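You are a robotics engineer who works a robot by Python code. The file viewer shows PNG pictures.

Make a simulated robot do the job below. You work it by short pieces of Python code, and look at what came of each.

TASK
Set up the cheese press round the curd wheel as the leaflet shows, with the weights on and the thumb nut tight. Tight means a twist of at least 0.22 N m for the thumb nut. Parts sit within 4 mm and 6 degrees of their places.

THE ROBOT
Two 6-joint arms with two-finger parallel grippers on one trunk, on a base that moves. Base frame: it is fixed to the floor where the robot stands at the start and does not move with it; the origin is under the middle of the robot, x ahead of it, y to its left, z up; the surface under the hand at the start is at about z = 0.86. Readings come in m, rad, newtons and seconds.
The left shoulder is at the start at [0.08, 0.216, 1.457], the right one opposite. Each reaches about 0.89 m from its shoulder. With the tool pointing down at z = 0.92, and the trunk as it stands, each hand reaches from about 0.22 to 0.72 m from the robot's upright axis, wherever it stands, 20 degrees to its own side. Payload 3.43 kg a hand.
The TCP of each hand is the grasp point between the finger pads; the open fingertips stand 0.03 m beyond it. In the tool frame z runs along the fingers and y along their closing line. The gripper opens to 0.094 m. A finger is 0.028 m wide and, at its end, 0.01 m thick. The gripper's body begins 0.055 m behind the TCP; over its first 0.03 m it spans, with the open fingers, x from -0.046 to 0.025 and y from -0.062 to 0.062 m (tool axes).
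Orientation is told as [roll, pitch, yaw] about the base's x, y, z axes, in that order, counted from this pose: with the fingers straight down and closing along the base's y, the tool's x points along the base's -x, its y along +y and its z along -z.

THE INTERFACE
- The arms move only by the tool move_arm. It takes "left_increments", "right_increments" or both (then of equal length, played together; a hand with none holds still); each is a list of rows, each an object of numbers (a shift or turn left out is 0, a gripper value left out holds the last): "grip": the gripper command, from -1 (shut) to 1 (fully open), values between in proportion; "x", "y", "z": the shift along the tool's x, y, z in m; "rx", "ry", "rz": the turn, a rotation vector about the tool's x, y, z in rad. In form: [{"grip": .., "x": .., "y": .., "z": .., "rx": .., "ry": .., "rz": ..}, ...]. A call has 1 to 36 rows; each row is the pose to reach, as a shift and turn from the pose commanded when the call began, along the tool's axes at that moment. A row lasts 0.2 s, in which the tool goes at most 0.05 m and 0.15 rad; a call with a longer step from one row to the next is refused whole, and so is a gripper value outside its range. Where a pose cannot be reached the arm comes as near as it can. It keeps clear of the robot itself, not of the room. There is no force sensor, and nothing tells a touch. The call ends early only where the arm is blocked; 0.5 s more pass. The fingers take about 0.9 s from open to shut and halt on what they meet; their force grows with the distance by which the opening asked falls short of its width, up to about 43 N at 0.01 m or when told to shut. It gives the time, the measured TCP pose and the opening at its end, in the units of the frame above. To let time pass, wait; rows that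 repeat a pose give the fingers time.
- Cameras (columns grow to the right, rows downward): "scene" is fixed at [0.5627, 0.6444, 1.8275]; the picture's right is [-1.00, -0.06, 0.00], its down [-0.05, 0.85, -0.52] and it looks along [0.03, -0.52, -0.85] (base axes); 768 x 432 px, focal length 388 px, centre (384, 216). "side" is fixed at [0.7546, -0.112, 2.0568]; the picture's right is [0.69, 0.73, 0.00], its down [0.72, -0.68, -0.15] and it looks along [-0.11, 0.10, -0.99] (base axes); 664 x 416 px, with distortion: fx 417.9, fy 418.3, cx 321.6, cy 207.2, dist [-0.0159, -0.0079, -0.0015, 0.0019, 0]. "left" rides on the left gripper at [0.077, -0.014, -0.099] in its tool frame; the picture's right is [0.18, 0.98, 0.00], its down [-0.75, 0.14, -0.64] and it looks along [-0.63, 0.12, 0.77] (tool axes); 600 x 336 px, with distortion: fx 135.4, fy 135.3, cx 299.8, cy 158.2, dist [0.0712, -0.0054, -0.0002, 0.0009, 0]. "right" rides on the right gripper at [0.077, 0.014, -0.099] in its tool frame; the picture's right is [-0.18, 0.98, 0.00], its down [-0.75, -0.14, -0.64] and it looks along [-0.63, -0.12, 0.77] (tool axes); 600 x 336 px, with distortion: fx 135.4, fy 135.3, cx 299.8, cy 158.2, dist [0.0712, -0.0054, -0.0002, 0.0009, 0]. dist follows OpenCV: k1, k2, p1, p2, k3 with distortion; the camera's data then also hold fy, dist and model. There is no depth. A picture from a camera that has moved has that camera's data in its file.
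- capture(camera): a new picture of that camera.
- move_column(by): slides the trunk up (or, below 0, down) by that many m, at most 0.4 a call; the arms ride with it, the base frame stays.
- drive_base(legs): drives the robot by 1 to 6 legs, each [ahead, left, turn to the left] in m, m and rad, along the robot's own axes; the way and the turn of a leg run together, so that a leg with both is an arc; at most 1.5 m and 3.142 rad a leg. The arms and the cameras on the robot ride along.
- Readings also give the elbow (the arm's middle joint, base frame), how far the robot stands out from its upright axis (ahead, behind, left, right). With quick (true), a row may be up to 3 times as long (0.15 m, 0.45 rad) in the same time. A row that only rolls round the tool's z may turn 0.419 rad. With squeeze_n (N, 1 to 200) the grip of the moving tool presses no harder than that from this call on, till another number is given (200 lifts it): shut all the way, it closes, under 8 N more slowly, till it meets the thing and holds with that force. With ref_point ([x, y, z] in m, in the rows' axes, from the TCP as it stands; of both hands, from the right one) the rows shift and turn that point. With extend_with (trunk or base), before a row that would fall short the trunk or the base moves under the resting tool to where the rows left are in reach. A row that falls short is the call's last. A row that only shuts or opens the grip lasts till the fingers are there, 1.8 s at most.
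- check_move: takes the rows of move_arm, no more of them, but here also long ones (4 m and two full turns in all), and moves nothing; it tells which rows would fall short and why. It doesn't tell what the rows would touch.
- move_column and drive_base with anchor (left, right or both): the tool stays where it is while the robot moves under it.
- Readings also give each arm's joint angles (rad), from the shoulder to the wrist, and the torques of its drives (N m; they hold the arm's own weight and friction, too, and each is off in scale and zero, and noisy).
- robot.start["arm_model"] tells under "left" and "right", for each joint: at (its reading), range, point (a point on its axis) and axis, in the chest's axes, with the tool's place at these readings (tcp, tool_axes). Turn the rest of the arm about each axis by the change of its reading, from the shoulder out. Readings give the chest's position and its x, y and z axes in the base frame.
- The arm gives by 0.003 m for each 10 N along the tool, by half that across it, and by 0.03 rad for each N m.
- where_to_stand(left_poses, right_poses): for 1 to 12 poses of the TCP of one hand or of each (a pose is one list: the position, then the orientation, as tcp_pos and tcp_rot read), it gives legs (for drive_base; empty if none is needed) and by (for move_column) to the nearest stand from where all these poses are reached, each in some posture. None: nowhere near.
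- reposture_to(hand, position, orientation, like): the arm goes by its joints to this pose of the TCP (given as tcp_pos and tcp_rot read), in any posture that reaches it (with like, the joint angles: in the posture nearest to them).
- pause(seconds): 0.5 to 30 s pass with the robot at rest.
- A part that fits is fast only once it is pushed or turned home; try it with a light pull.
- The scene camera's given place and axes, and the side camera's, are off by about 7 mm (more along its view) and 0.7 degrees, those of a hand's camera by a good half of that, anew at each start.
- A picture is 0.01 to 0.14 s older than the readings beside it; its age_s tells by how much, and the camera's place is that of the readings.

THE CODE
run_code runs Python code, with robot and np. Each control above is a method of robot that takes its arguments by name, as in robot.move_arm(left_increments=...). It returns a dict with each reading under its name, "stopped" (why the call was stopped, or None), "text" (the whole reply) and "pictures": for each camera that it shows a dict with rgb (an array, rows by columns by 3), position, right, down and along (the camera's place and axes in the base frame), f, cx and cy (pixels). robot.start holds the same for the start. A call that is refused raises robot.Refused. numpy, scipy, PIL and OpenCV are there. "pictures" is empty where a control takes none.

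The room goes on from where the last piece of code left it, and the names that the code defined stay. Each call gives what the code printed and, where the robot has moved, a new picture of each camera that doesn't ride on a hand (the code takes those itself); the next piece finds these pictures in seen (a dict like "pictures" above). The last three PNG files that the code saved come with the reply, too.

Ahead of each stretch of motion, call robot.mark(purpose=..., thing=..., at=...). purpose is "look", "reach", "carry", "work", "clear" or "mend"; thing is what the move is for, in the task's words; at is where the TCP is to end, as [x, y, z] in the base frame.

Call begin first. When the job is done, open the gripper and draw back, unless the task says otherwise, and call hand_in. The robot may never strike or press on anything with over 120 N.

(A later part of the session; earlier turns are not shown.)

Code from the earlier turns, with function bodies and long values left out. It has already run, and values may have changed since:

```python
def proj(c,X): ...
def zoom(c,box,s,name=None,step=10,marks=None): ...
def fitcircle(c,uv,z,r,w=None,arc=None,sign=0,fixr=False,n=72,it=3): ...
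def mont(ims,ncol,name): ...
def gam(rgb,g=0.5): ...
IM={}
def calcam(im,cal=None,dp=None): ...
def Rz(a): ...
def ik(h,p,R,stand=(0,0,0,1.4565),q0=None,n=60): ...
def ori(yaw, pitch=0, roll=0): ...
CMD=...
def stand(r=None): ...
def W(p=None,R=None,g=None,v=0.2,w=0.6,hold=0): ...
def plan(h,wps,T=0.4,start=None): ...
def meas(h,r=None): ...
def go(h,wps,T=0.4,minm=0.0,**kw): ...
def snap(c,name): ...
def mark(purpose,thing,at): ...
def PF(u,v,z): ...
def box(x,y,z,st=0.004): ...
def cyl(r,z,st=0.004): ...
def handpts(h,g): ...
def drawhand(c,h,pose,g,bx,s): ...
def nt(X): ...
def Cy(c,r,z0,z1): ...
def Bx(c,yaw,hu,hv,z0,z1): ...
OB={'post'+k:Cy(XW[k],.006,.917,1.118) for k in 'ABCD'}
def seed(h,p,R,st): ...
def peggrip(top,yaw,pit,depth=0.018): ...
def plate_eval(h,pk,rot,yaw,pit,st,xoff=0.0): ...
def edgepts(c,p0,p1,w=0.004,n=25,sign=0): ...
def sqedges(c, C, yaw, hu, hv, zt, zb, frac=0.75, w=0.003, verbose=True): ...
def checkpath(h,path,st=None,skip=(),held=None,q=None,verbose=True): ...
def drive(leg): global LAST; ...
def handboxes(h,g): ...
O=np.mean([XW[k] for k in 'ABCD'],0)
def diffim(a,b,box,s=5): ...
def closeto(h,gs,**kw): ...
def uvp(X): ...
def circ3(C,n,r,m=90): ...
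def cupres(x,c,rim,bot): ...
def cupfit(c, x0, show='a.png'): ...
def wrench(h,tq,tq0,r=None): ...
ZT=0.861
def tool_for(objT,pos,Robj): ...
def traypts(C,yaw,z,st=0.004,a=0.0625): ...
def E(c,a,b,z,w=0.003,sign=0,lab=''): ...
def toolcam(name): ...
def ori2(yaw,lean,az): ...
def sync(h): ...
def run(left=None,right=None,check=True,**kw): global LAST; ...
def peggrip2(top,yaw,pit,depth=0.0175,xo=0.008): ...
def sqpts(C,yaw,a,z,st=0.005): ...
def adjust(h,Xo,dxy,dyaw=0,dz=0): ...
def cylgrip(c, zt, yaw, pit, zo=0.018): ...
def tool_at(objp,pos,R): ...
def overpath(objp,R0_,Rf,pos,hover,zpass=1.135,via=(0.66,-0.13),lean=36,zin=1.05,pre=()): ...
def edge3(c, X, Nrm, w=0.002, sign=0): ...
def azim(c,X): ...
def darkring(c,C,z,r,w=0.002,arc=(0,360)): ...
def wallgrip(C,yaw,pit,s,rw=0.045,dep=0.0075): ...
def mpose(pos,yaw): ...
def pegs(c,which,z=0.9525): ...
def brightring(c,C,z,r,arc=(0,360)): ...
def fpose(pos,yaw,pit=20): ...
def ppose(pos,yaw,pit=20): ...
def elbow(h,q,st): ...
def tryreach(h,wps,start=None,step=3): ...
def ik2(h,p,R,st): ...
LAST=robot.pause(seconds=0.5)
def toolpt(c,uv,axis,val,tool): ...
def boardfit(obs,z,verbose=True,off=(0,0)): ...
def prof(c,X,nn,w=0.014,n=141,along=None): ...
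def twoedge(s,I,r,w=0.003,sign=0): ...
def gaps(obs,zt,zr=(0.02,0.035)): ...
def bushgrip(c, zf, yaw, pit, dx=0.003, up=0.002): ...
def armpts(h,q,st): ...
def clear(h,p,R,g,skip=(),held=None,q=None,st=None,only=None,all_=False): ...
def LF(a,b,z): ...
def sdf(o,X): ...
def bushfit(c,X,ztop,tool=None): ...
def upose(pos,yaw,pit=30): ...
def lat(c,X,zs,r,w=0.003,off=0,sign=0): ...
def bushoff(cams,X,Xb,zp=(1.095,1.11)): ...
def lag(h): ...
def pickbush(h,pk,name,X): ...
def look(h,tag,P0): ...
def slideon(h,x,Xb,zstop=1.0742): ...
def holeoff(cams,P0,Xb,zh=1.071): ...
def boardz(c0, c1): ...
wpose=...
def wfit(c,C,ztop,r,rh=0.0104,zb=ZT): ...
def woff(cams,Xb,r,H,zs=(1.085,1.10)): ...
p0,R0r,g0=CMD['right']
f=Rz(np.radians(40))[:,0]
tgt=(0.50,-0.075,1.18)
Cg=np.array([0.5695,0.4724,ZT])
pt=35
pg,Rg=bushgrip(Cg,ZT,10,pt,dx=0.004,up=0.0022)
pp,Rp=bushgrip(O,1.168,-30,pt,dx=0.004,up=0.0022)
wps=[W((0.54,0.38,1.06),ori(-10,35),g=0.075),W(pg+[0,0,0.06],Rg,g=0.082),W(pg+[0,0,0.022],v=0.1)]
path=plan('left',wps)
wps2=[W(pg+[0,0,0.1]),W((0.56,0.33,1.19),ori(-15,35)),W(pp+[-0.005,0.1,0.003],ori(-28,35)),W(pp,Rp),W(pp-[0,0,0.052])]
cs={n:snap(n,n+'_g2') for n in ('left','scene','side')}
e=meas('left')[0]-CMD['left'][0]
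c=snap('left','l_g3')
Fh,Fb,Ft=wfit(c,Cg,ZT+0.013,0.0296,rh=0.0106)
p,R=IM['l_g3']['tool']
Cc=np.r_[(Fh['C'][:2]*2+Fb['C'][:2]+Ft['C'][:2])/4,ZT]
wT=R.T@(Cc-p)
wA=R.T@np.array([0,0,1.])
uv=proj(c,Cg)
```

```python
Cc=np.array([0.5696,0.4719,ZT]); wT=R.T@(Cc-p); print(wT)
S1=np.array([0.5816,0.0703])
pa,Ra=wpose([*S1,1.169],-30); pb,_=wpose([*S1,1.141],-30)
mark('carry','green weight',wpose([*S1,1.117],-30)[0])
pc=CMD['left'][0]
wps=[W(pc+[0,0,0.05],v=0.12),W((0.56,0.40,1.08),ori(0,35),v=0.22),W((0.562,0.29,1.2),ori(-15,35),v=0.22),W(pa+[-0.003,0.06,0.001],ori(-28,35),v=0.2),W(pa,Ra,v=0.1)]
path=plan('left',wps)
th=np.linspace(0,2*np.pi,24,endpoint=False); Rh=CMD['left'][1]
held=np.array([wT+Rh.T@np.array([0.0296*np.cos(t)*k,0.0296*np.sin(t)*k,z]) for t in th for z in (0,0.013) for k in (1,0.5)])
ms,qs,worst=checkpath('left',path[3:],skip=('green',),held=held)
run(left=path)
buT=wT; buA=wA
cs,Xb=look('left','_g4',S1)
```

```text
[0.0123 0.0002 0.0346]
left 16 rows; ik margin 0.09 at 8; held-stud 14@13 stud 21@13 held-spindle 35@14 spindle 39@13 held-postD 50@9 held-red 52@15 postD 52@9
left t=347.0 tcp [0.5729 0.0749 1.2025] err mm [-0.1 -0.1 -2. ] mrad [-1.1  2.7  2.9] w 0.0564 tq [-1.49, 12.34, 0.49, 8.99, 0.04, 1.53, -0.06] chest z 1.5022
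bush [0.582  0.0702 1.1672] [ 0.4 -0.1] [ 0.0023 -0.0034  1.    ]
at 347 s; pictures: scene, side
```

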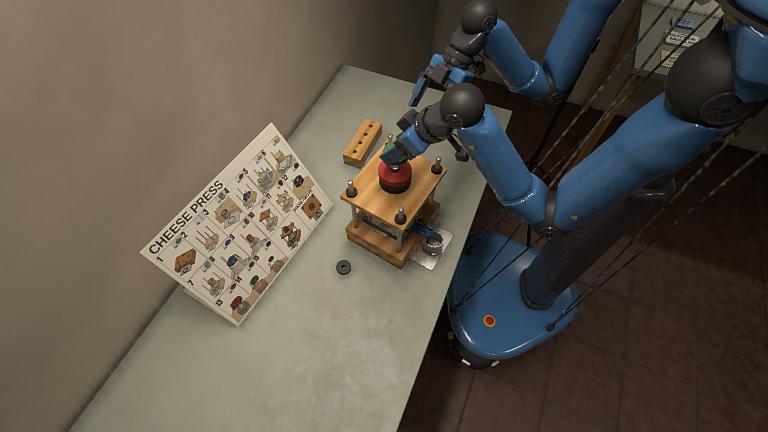

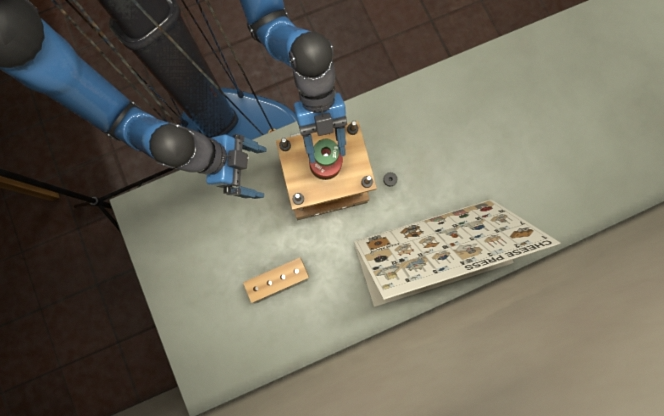

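```python
def ring(C,z,r,n=24):
    t=np.linspace(0,2*np.pi,n,endpoint=False); return np.c_[C[0]+r*np.cos(t),C[1]+r*np.sin(t),np.full(n,z)]
def views(cs,Xb,H=0.0135,r=0.0296,rh=0.0106,S=S1,name='a.png',mk=True):
    ims=[]
    for n,hw,s in (('left',48,9),('right',36,12),('scene',24,18),('side',24,18)):
        c=cs[n]; uv=proj(c,[*S,1.14]); M=np.r_[ring(Xb,Xb[2]+H,r),ring(Xb,Xb[2]+H,rh,12),ring(Xb,Xb[2],r),ring(S,1.154,0.004,8),ring(S,1.117,0.0385)]
        ims.append(zoom(c,(round(uv[0])-hw,round(uv[1])-hw*3//4,round(uv[0])+hw,round(uv[1])+hw*3//4),s,marks=proj(c,M) if mk else None))
    mont(ims,2,name)
views(cs,Xb)
```

```text
at 347 s; pictures: a.png
```

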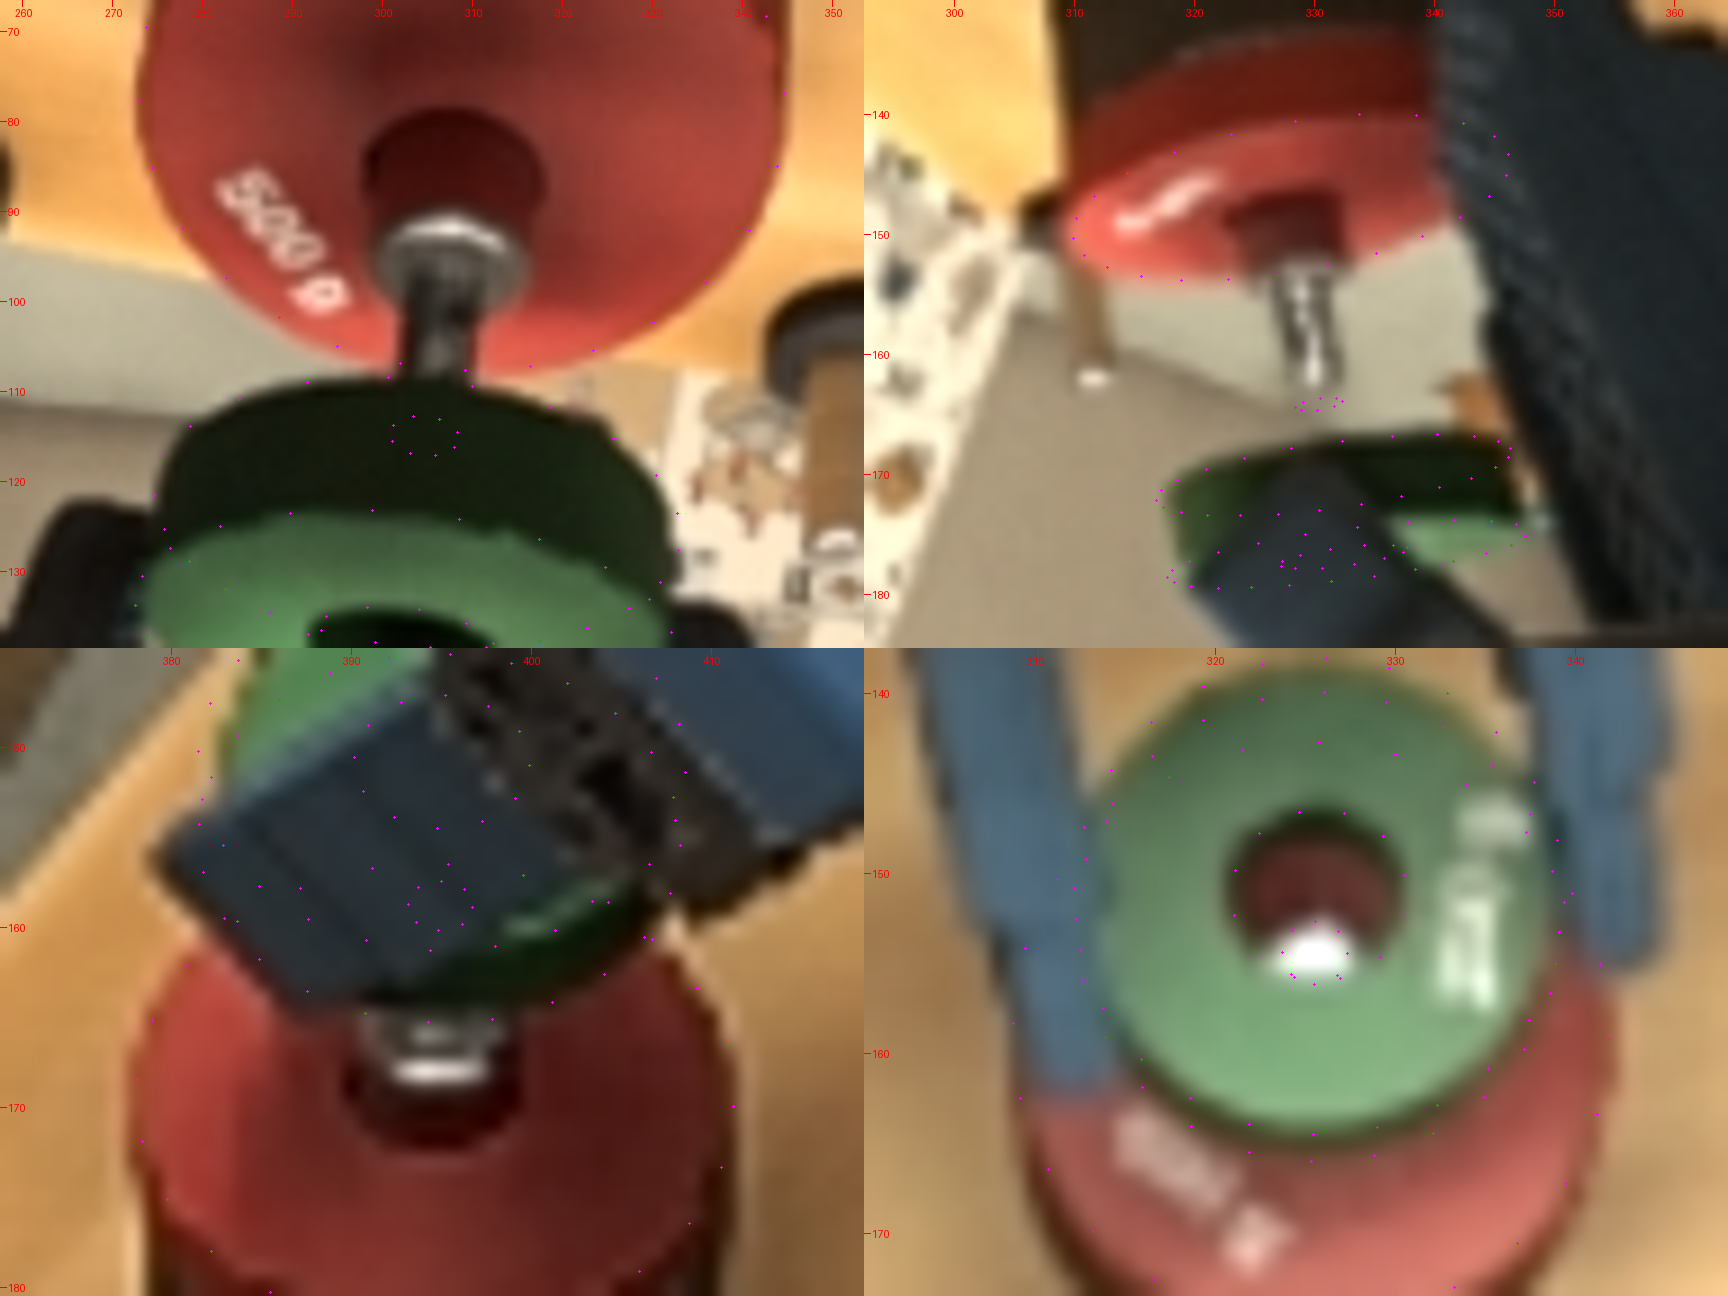

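```python
go('left',[W(CMD['left'][0]+[0.0008,0,-0.028],v=0.06)],T=0.3)
cs,Xb=look('left','_g5',S1); views(cs,Xb)
c=cs['side']
F=fitcircle(c,Xb,Xb[2]+0.0135,0.0296,w=0.003,arc=[(100,200),(280,380)],fixr=True); print('side green',F['C'],F['rms'])
F=fitcircle(c,Xb,Xb[2]+0.0135,0.0106,w=0.003,sign=1); print('side hole',F['C'],F['r'])
F=fitcircle(c,O,1.154,0.004,w=0.003,sign=-1); print('side stud',F['C'],F['r'])
for n in ('left','right','scene'):
    c=cs[n]
    for nm,X,zs,r in (('green',Xb,(Xb[2]+0.002,Xb[2]+0.011),0.0296),('red',S1,(1.104,1.115),0.0385),('spindle',S1,(1.120,1.128),0.0097)):
        try:
            o,rr,nn=lat(c,np.r_[S1,0],zs,r); print(n,nm,round(o*1e3,1),round(rr*1e3,1),nn[:2])
        except Exception as ex: print(n,nm,ex)
```

```text
left t=348.1 tcp [0.572  0.0752 1.1769] err mm [-1.8  0.2  0.5] mrad [-2.4  1.3  2. ] w 0.0564 tq [-0.71, 11.4, 0.93, 9.36, 0.13, 1.52, 0.03] chest z 1.5022
bush [0.581  0.0701 1.1413] [-0.6 -0.2] [ 0.0013 -0.0024  1.    ]
side green [0.5807 0.0693 1.1548] 0.0011084809850334925
side hole [0.5804 0.0698 1.1548] 0.010875919400132997
side stud [0.5825 0.0701 1.154 ] 0.004208384307931246
left green -0.0 29.8 [0.3825 0.924 ]
left red 0.2 40.3 [0.3825 0.924 ]
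left spindle -2.0 9.1 [0.3825 0.924 ]
right green 0.6 28.6 [-0.7733  0.6341]
right red -2.5 38.1 [-0.7733  0.6341]
right spindle 0.3 8.7 [-0.7733  0.6341]
scene green -0.1 28.5 [0.9997 0.0229]
scene red 0.6 39.4 [0.9997 0.0229]
scene spindle -1.9 11.1 [0.9997 0.0229]
at 348 s; pictures: scene, side, a.png
```

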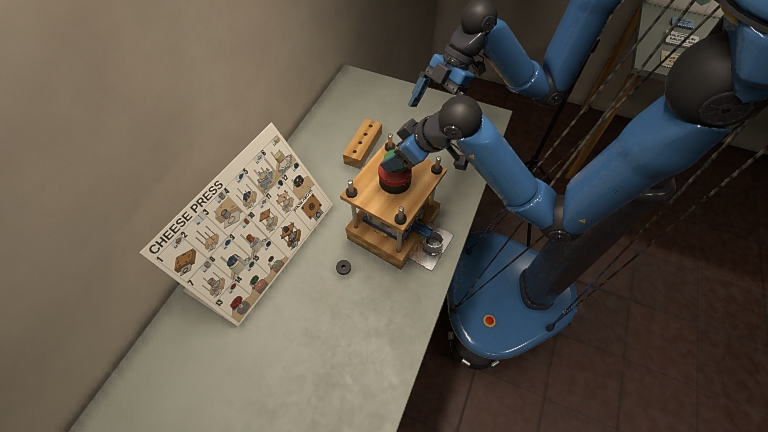

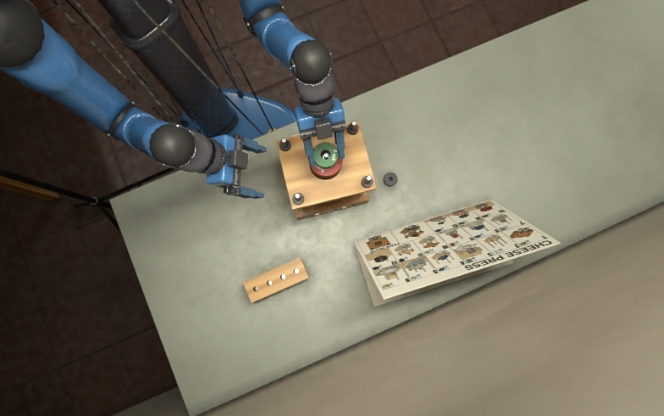

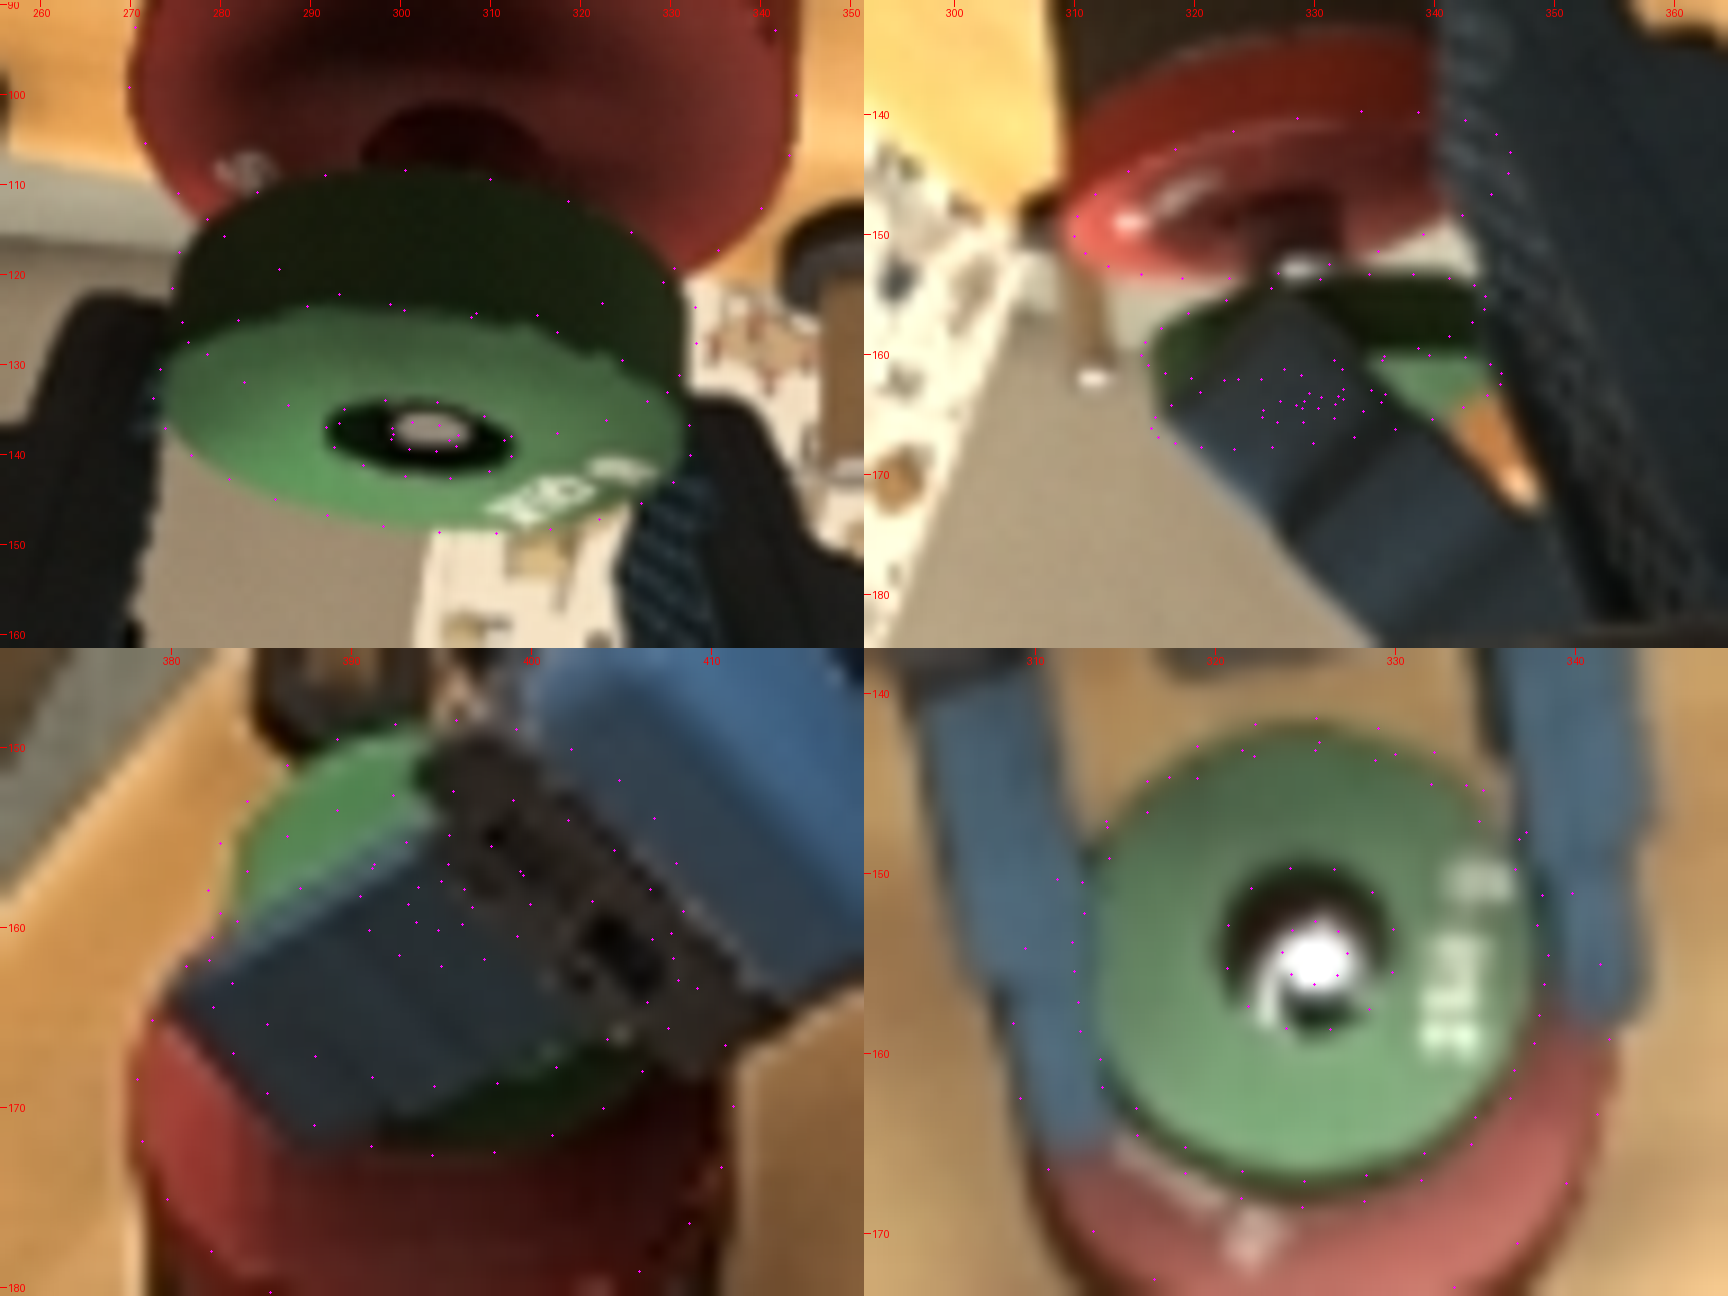

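```python
pc=CMD['left'][0]; tq0=LAST['left_joint torques']
go('left',[W(pc+[0.0018,0.0004,-0.003],v=0.02),W(pc+[0.0018,0.0004,-0.0125],v=0.03)],T=0.3)
cs,Xb=look('left','_g6',S1); print(wrench('left',LAST['left_joint torques'],tq0))
if lag('left')<0.002:
    go('left',[W(CMD['left'][0]+[0,0,1.117-0.002-Xb[2]],v=0.03)],T=0.3)
    cs,Xb=look('left','_g7',S1); print(wrench('left',LAST['left_joint torques'],tq0))
views(cs,Xb)
```

```text
left t=349.3 tcp [0.5746 0.0744 1.1634] err mm [-1.  -1.  -0.5] mrad [-1.9  1.1  2.8] w 0.0564 tq [-0.81, 10.84, 0.91, 9.69, 0.11, 1.67, 0.04] chest z 1.5022
bush [0.5836 0.0695 1.1279] [ 2.  -0.8] [ 0.001  -0.0033  1.    ]
(array([ 2.3584, -0.2007,  1.0026]), array([ 0.1371,  0.6385, -0.1536]))
left t=350.3 tcp [0.5753 0.0751 1.1556] err mm [-0.4 -0.3  4.6] mrad [ -3.9 -10.3   2.8] w 0.0564 tq [-1.36, 6.53, 0.5, 5.28, -0.05, -0.17, 0.09] chest z 1.5038
bush [0.5845 0.0701 1.1199] [ 2.9 -0.2] [-0.01   -0.0009  1.    ]
(array([1.4813, 1.6458, 9.7678]), array([-0.3994, -0.291 , -0.2175]))
at 350 s; pictures: scene, side, a.png
```

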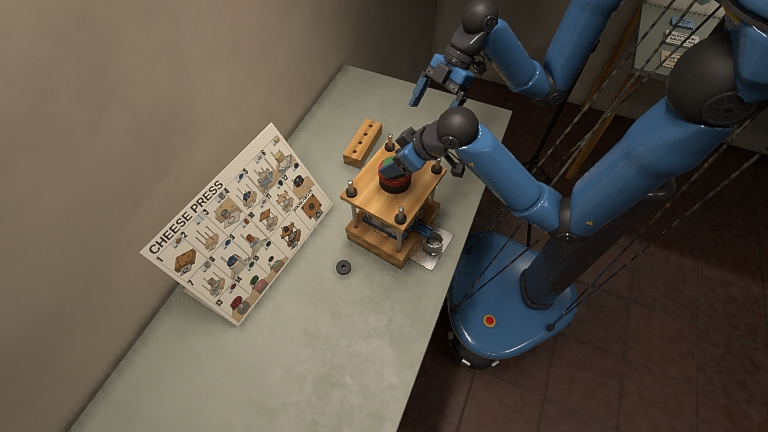

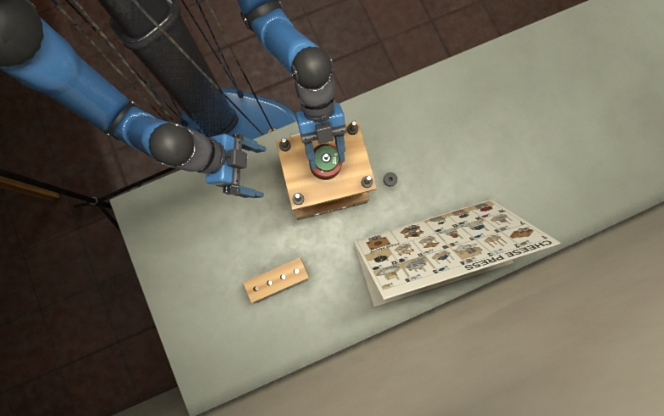

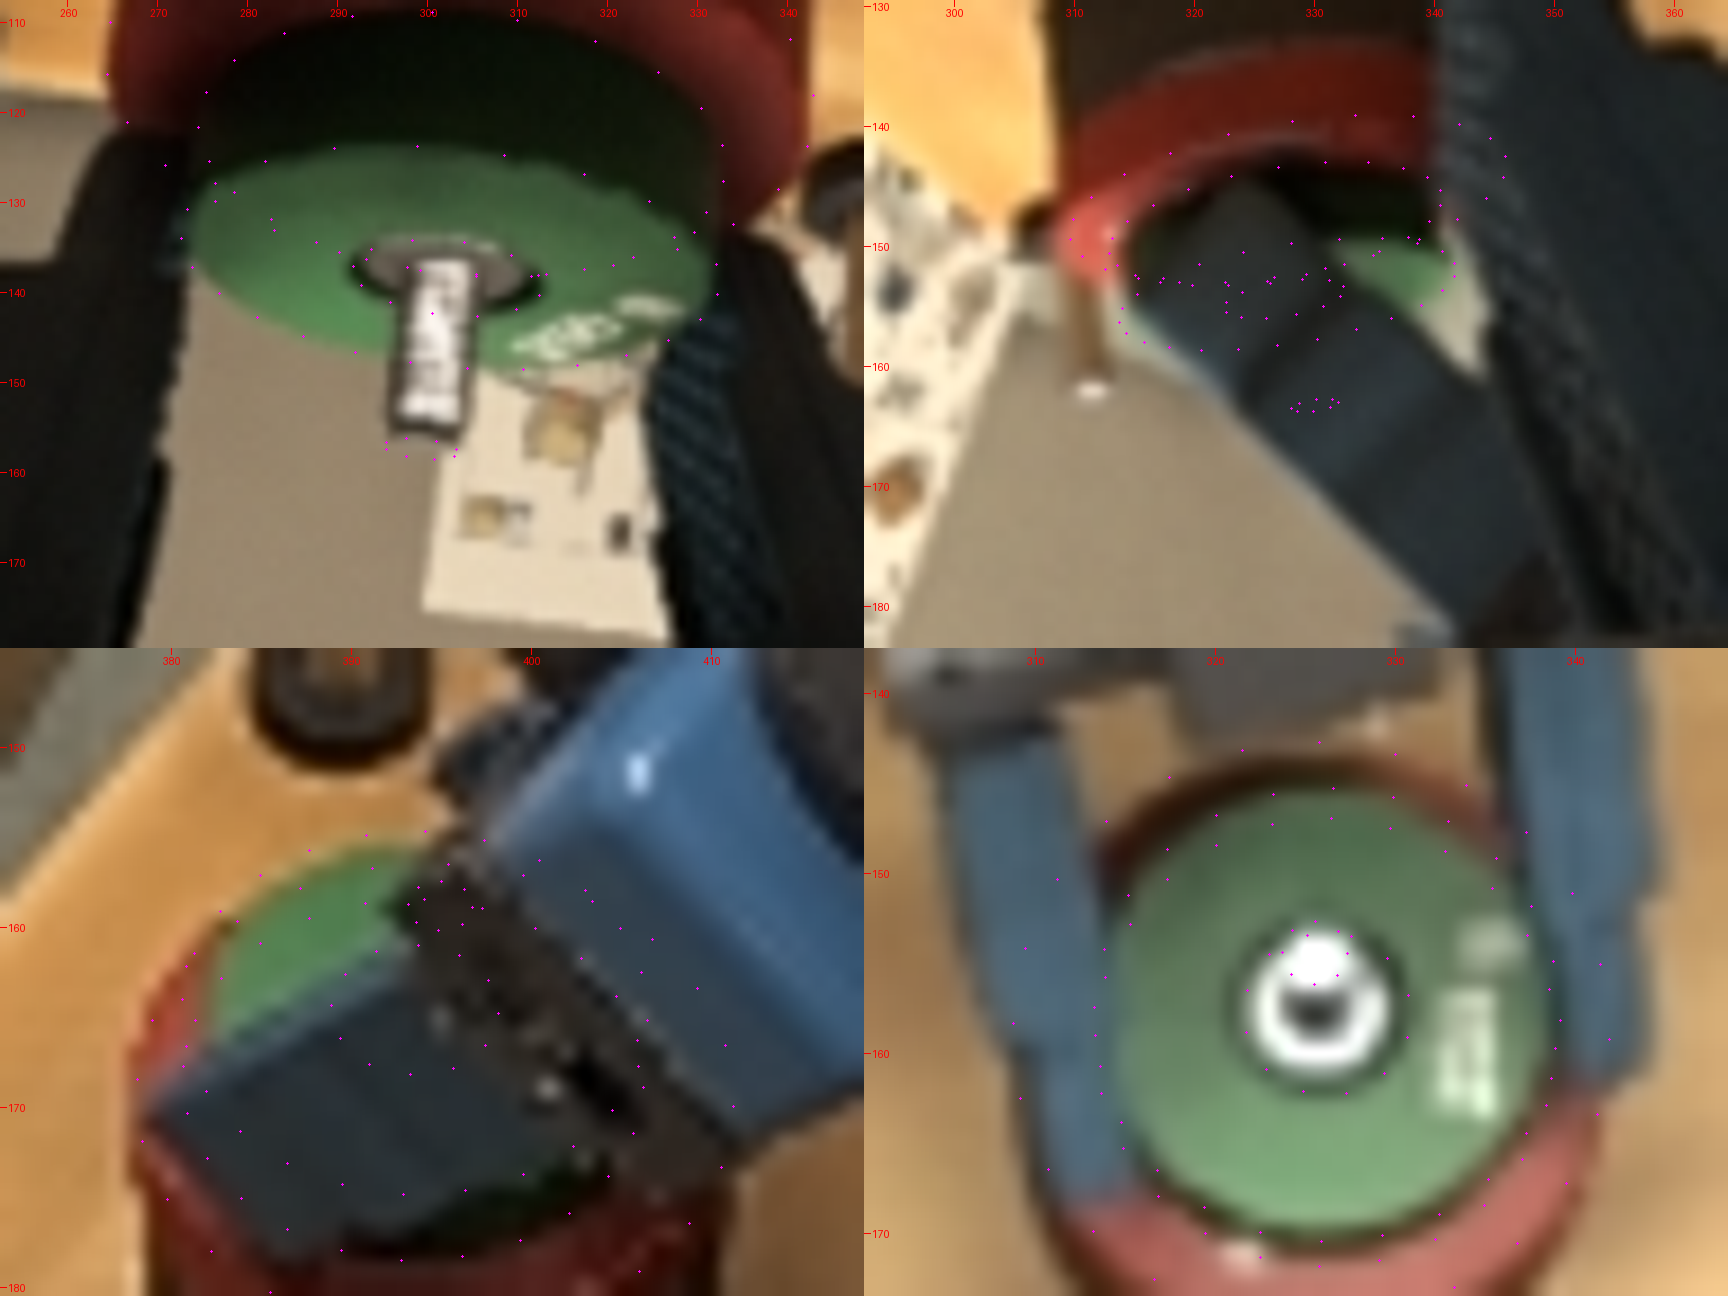

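```python
OB['red']=Cy(O,0.0385,1.102,1.119); OB['green']=Cy(O,0.0296,1.119,1.133)
N0=np.array([0.7084,0.2131,ZT]); st=stand()
for dz in (0,-0.02,-0.04):
  for dy in (0,0.04,0.08):
    s=(st[0],st[1]+dy,st[2],st[3]+dz)
    for yw in (-30,):
        p=N0+[0,0,0.033]; R=ori(yw,0); q,m=ik2('left',p,R,s); d=clear('left',p,R,0.06,('nut','table'),None,q,s,all_=True)
        print(dz,dy,yw,round(m,2),np.round(q,2),[(k,round(v*1e3)) for k,v in sorted(d.items(),key=lambda x:x[1])[:4]])
print(np.round(armpts('left',ik2('left',p,R,st)[0],st),3))
for j in robot.start['arm_model']['left']['joints'] if 'joints' in robot.start['arm_model']['left'] else robot.start['arm_model']['left'].items(): print(j)
ims=[]
for n,im in (('scene','scene_g1'),('side','side_g1'),('left','left_g0')):
    c=calcam(IM[im]); uv=proj(c,N0+[0,0,0.006]); ims.append(zoom(c,(round(uv[0])-14,round(uv[1])-14,round(uv[0])+14,round(uv[1])+14),20))
mont(ims,3,'a.png')
```

```text
0 0 -30 0.31 [-0.01  0.64  0.    0.61  0.   -1.25 -0.52] [('postD', -2), ('u1', 23), ('board', 28), ('base', 31)]
0 0.04 -30 0.29 [-0.08  0.65  0.    0.59  0.   -1.24 -0.44] [('postD', 7), ('u1', 28), ('base', 31), ('board', 32)]
0 0.08 -30 0.23 [-0.15  0.68  0.    0.53  0.   -1.21 -0.37] [('postD', 17), ('base', 31), ('u1', 35), ('board', 37)]
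-0.02 0 -30 0.46 [-0.01  0.59  0.    0.76  0.   -1.35 -0.52] [('postD', -10), ('u1', 11), ('board', 18), ('base', 31)]
-0.02 0.04 -30 0.45 [-0.08  0.6   0.    0.75  0.   -1.35 -0.44] [('postD', 0), ('u1', 17), ('board', 22), ('base', 31)]
-0.02 0.08 -30 0.4 [-0.15  0.62  0.    0.7   0.   -1.33 -0.37] [('postD', 10), ('u1', 24), ('board', 28), ('base', 31)]
-0.04 0 -30 0.57 [-0.01  0.56  0.    0.88  0.   -1.44 -0.52] [('postD', -13), ('u1', 1), ('board', 7), ('base', 31)]
-0.04 0.04 -30 0.56 [-0.08  0.57  0.    0.86  0.   -1.43 -0.44] [('postD', -2), ('u1', 7), ('board', 11), ('base', 31)]
-0.04 0.08 -30 0.53 [-0.15  0.59  0.    0.83  0.   -1.42 -0.37] [('postD', 8), ('u1', 16), ('board', 18), ('base', 31)]
[[0.174 0.216 1.606]
 [0.174 0.216 1.504]
 [0.419 0.214 1.235]
 [0.504 0.214 1.167]
 [0.708 0.213 1.099]
 [0.708 0.213 1.029]]
('at', [-0.06353, 0.27855, 0.0, 1.68267, 0.0, -1.96123, 0.06353])
('range', [[-1.8675, 1.8675], [-1.15192, 2.16421], [0.0, 0.0], [0.03491, 2.56563], [-2.86234, 2.86234], [-2.00713, 2.00713], [-3.00197, 3.00197]])
('point', [[0.0796, 0.2157, 0.1021], [0.0797, 0.2157, 0.0002], [0.1095, 0.2138, -0.1043], [0.2147, 0.2071, -0.338], [0.3226, 0.2002, -0.3335], [0.5218, 0.1875, -0.2513], [0.5219, 0.1875, -0.3213]])
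('axis', [[-0.0002, 0.0, 1.0], [-0.0635, -0.998, 0.0], [0.0, 0.0, 0.0], [-0.0635, -0.998, 0.0], [-0.9228, 0.0587, -0.3808], [-0.0635, -0.998, 0.0], [-0.0003, 0.0, 1.0]])
('slides', [False, False, False, False, False, False, False])
('tcp', [0.5219, 0.1875, -0.4563])
('tool_axes', [[-1.0, 0.0, -0.0003], [0.0, 1.0, 0.0], [0.0003, 0.0, -1.0]])
at 350 s; pictures: a.png
```

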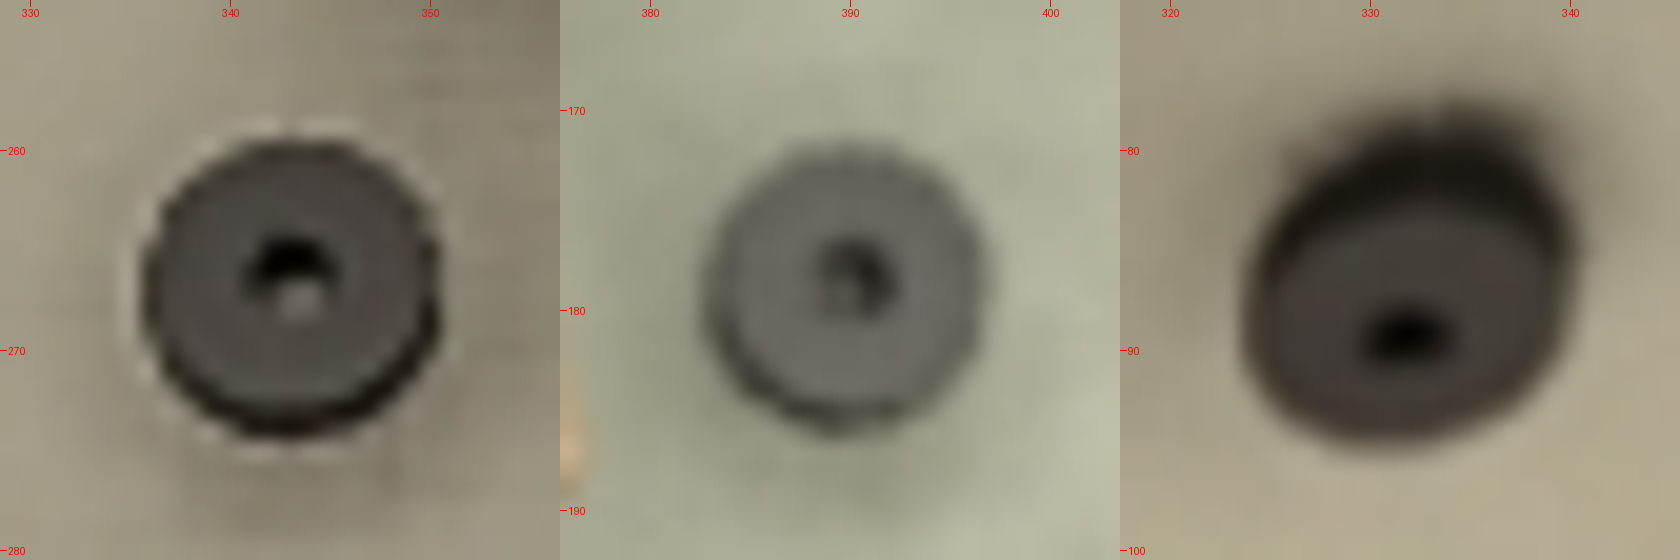

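```python
pr,Rr_,_=CMD['right']; qr=LAST['right_joint angles']
print('screw reach vs distance (trunk 1.505): margin at z=1.165,1.19,1.205')
for d in np.arange(0.58,0.70,0.01):
    s=(0,0,0,1.505); print(round(d,2),[round(ik2('left',np.array([0.08+d,0.216,z]),ori(0,0),s)[1],2) for z in (1.165,1.19,1.205)],np.round(ik2('left',np.array([0.08+d,0.216,1.19]),ori(0,0),s)[0],2))
print('pick stands')
for hd in (0,-10,-20):
  for y in (0.08,0.12,0.16,0.2):
    for x in (0.06,0.095):
        s=(x,y,np.radians(hd),1.503); p=N0+[0,0,0.033]; R=ori(-30,0); q,m=ik2('left',p,R,s)
        if m<0: continue
        d=clear('left',p,R,0.06,('nut','table','base'),None,q,s,all_=True); q2,m2=ik('right',pr,Rr_,s,qr)
        print(hd,x,y,'m',round(m,2),[(k,round(v*1e3)) for k,v in sorted(d.items(),key=lambda x:x[1])[:2]],'right',round(m2,2))
```

```text
screw reach vs distance (trunk 1.505): margin at z=1.165,1.19,1.205
0.58 [np.float64(-0.0), np.float64(-0.06), np.float64(-0.09)] [ 0.    0.79  0.    1.28  0.   -2.07 -0.  ]
0.59 [np.float64(0.03), np.float64(-0.03), np.float64(-0.06)] [ 0.    0.82  0.    1.22  0.   -2.04 -0.  ]
0.6 [np.float64(0.06), np.float64(-0.0), np.float64(-0.03)] [ 0.    0.85  0.    1.16  0.   -2.01 -0.  ]
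0.61 [np.float64(0.09), np.float64(0.03), np.float64(-0.0)] [ 0.    0.88  0.    1.09  0.   -1.98 -0.  ]
0.62 [np.float64(0.13), np.float64(0.07), np.float64(0.03)] [ 0.    0.92  0.    1.02  0.   -1.94 -0.  ]
0.63 [np.float64(0.17), np.float64(0.11), np.float64(0.07)] [ 0.    0.96  0.    0.94  0.   -1.9  -0.  ]
0.64 [np.float64(0.21), np.float64(0.15), np.float64(0.12)] [ 0.    1.    0.    0.86  0.   -1.86 -0.  ]
0.65 [np.float64(0.27), np.float64(0.2), np.float64(0.17)] [ 0.    1.05  0.    0.75  0.   -1.81 -0.  ]
0.66 [np.float64(0.26), np.float64(0.26), np.float64(0.23)] [ 0.    1.11  0.    0.63  0.   -1.74 -0.  ]
0.67 [np.float64(-0.03), np.float64(0.15), np.float64(0.2)] [ 0.    1.2   0.    0.45  0.   -1.65 -0.  ]
0.68 [np.float64(-1.01), np.float64(-1.0), np.float64(-1.0)] [ 0.    1.14  0.    0.58  0.   -1.72 -0.  ]
0.69 [np.float64(-1.03), np.float64(-1.02), np.float64(-1.02)] [ 0.    1.34  0.    0.15  0.   -1.49 -0.  ]
pick stands
0 0.095 0.08 m 0.25 [('postD', 16), ('u1', 34)] right 0.03
0 0.095 0.12 m 0.12 [('postD', 28), ('postA', 41)] right -0.02
-10 0.06 0.08 m 0.3 [('postD', 11), ('u1', 30)] right 0.08
-10 0.095 0.08 m 0.6 [('postD', 6), ('u1', 18)] right 0.06
-10 0.06 0.12 m 0.21 [('postD', 22), ('u1', 39)] right 0.04
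-10 0.095 0.12 m 0.56 [('postD', 17), ('u1', 26)] right 0.02
-10 0.095 0.16 m 0.48 [('postD', 27), ('u1', 36)] right -0.02
-10 0.095 0.2 m 0.36 [('postD', 37), ('postA', 41)] right -0.06
-20 0.06 0.08 m 0.61 [('postD', 0), ('u1', 14)] right 0.11
-20 0.095 0.08 m 0.56 [('postD', 0), ('u1', 7)] right 0.08
-20 0.06 0.12 m 0.57 [('postD', 11), ('u1', 22)] right 0.08
-20 0.095 0.12 m 0.57 [('postD', 11), ('u1', 16)] right 0.05
-20 0.06 0.16 m 0.51 [('postD', 21), ('u1', 31)] right 0.05
-20 0.095 0.16 m 0.58 [('postD', 22), ('board', 26)] right 0.01
-20 0.06 0.2 m 0.42 [('postD', 31), ('u1', 40)] right 0.02
-20 0.095 0.2 m 0.61 [('postD', 32), ('board', 36)] right -0.02
at 350 s; pictures: none, as the robot has not moved
```

```python
pc=CMD['left'][0]; tgt=np.array([0.605,0.165,1.213])
wps=[W(pc+[0,0,0.004],g=0.078,hold=0.4),W(pc+[0,0,0.004],hold=0.7),W(pc+[0,0,0.054],v=0.1),W(tgt,ori(-22,33),g=0.066,v=0.15)]
path=plan('left',wps); checkpath('left',path,skip=('green','red'))
# ride-along check for the drive
st=stand(); s1=(0.062,0.178,np.radians(-20),st[3])
for h,(p,R) in (('left',(tgt,ori(-22,33))),('right',(pr,Rr_))):
    out=[]
    for t in np.linspace(0,1,6):
        s=tuple(np.array(st)+(np.array(s1)-np.array(st))*t); dR=Rz(s[2]-st[2]); pp=dR@(p-[st[0],st[1],0])+[s[0],s[1],0]
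        q,m=ik2(h,pp,dR@R,s); d,k=clear(h,pp,dR@R,0.09,(),None,q,s); out.append((k,round(d*1e3)))
    print(h,pp,out)
mark('clear','green weight',tgt)
run(left=path)
```

```text
left 14 rows; ik margin 0.07 at 13; spindle 16@0 black 17@0 stud 21@10 board 49@0 postA 55@3 postB 57@3 postC 57@3
left [0.5984 0.1578 1.213 ] [('stud', 45), ('stud', 45), ('stud', 45), ('stud', 45), ('stud', 45), ('stud', 45)]
right [ 0.4173 -0.0315  1.18  ] [('postC', 60), ('postC', 55), ('postC', 53), ('postC', 54), ('postC', 59), ('postC', 68)]
left t=353.7 tcp [0.6048 0.1655 1.2121] err mm [-0.2  0.5 -0.9] mrad [ 2.3 -2.9  1.2] w 0.066 tq [-2.0, 12.07, 1.02, 7.07, 0.03, 0.89, 0.0] chest z 1.5028
at 354 s; pictures: scene, side
```

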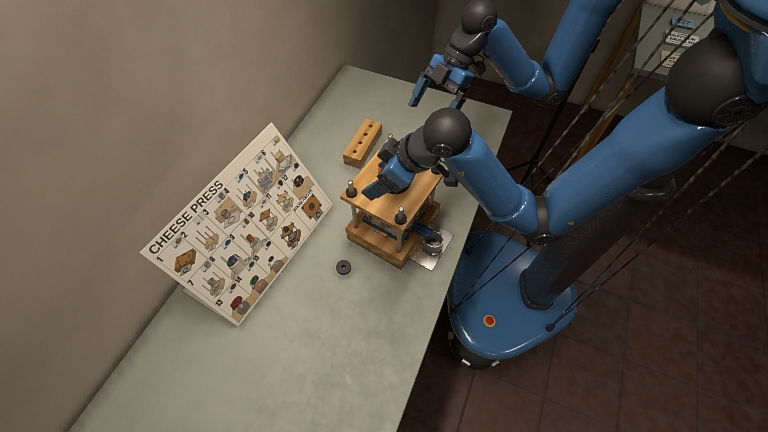

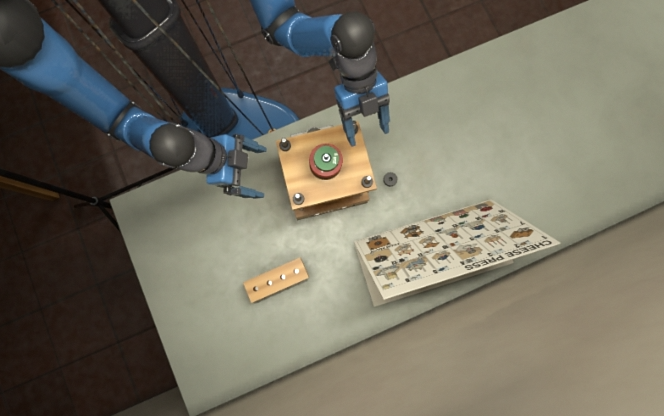

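```python
cs={n:snap(n,n+'_n0') for n in ('left','right','scene','side')}
def legto(s1):
    s0=stand(); th=s1[2]-s0[2]; D=(Rz(s0[2]).T@np.array([s1[0]-s0[0],s1[1]-s0[1],0]))[:2]
    if abs(th)<1e-4: return [float(D[0]),float(D[1]),0.0]
    Vm=np.array([[np.sin(th)/th,-(1-np.cos(th))/th],[(1-np.cos(th))/th,np.sin(th)/th]]); a=np.linalg.solve(Vm,D)
    return [float(a[0]),float(a[1]),float(th)]
leg=legto(s1); print(leg)
mark('reach','thumb nut',N0+[0,0,0.033])
drive(leg)
st=stand(); p=N0+[0,0,0.033]; R=ori(-30,0); q,m=ik2('left',p,R,st); d=clear('left',p,R,0.06,('nut','table'),None,q,st,all_=True)
print(round(m,2),np.round(q,2),[(k,round(v*1e3)) for k,v in sorted(d.items(),key=lambda x:x[1])[:4]])
```

```text
[-0.06520434897151661, 0.17092061910423895, -0.35066584903353465]
t: 355.7
left_tcp_pos: [0.5986, 0.1603, 1.2111]
left_tcp_rot: [0.006, -0.576, -0.726]
left_gripper_width: 0.066
left_joint angles: [-0.031, 0.183, 0.0, 2.307, 0.199, -1.936, -0.23]
left_joint torques: [-1.35, 12.11, 0.71, 7.36, -0.04, 0.91, 0.05]
left_elbow: [0.3035, 0.3154, 1.1537]
right_tcp_pos: [0.42, -0.0325, 1.1817]
right_tcp_rot: [0.001, -0.582, 0.447]
right_gripper_width: 0.0918
right_joint angles: [-0.246, -0.061, 0.0, 2.484, 0.298, -1.895, -0.367]
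right_joint torques: [0.02, 7.62, -1.83, 5.76, 0.35, 0.59, -0.06]
right_elbow: [0.0841, -0.0555, 1.1344]
trunk travel left (down, up): [-0.834, 0.006]
robot x, y, heading: [0.0646, 0.1746, -0.334]
stands out: [0.552, 0.391, 0.373, 0.342]
chest position: [0.0638, 0.1726, 1.5029]
chest axes: [[0.9435, -0.3313, -0.0015], [0.3313, 0.9435, 0.0023], [0.0007, -0.0026, 1.0]]
(0.0965, -0.0007, np.float64(0.001599998634668764), 1.5028) (0.0638, 0.1726, np.float64(-0.3376894916767955), 1.5029)
left moved [-0.007  -0.0052 -0.0009] [ 0.0036  0.0017 -0.3394]
right moved [-0.0809  0.0431 -0.0006] [ 0.0038 -0.0002 -0.3385]
left t=355.7 tcp [0.5978 0.1604 1.2112] err mm [-0.1  0.6 -1.8] mrad [ 5.1 -2.5  0.9] w 0.066 tq [-1.35, 12.11, 0.71, 7.36, -0.04, 0.91, 0.05] chest z 1.5029
right t=355.7 tcp [ 0.4199 -0.032   1.1817] err mm [ 0.8 -0.3  1.7] mrad [ 2.2 -5.   0.6] w 0.0918 tq [0.02, 7.62, -1.83, 5.76, 0.35, 0.59, -0.06] chest z 1.5029
0.5 [ 0.07  0.53  0.    0.8  -0.   -1.33 -0.26] [('postD', 25), ('base', 31), ('u1', 34), ('board', 36)]
at 356 s; pictures: scene, side
```

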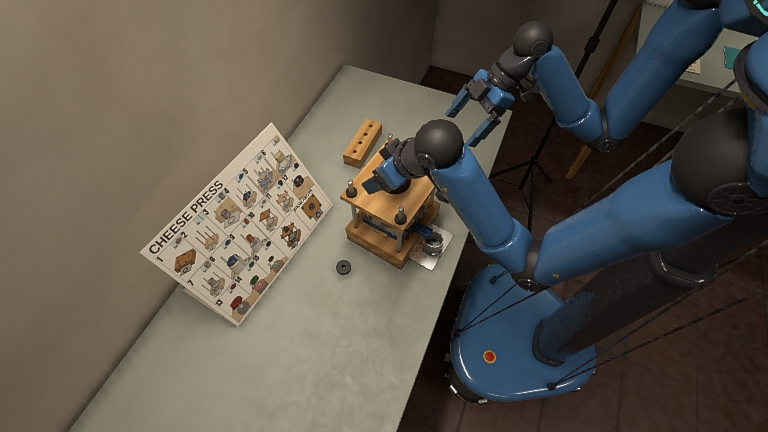

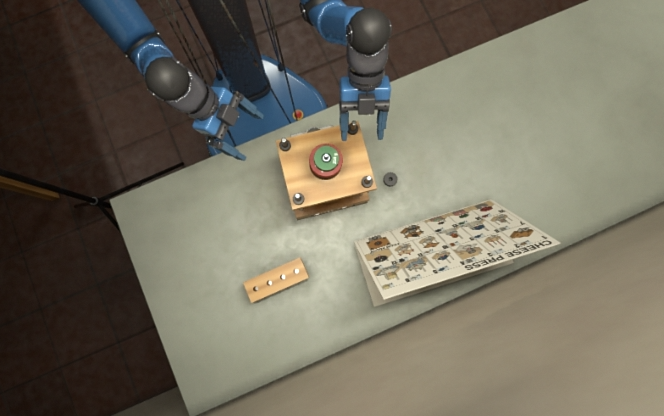

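```python
Rn=ori(-30,0); pn=N0+[0,0,0.0328]
wps=[W((0.695,0.235,1.15),ori(-34,18),g=0.062,v=0.18),W((0.712,0.228,1.02),ori(-30,3),v=0.18),W(pn+[0,0,0.055],Rn,v=0.15),W(pn+[0,0,0.024],v=0.08)]
path=plan('left',wps); ms,qs,worst=checkpath('left',path,skip=('nut',))
assert ms.min()>0.03 and min(v[0] for v in worst.values())>0.018
run(left=path)
cs={n:snap(n,n+'_n1') for n in ('left','scene','side')}
c=cs['left']; Fh,Fb,Ft=wfit(c,N0,ZT+0.0125,0.02,rh=0.005)
Fa=fitcircle(c,N0,ZT+0.0125,0.02,w=0.003); print(Fa['C'],Fa['r'])
uv=proj(c,N0+[0,0,0.006]); bx=(uv[0]-30,uv[1]-30,uv[0]+30,uv[1]+30)
mont([zoom(gam(c['rgb'],0.6) if False else c,bx,14),zoom(c,bx,14,marks=np.r_[proj(c,Fh['E']),proj(c,Fb['E']),proj(c,Fa['E'])])],2,'a.png')
```

```text
left 14 rows; ik margin 0.05 at 2; postD 28@13 table 28@13 board 29@10 base 30@12 u4 40@9 postA 41@11 u1 41@13
left t=359.4 tcp [0.7115 0.2173 0.917 ] err mm [ 3.1  4.2 -0.8] mrad [ 3.9 -5.   1.7] w 0.0621 tq [-1.05, 18.94, 0.91, 8.57, -0.04, 0.06, -0.02] chest z 1.5029
hole [0.71   0.2137 0.8735] 5.5 foot [0.7105 0.2131] 0.16 top edge [0.7062 0.2147] 0.14
[0.7097 0.2135 0.8735] 0.02008344637537883
at 359 s; pictures: scene, side, a.png
```

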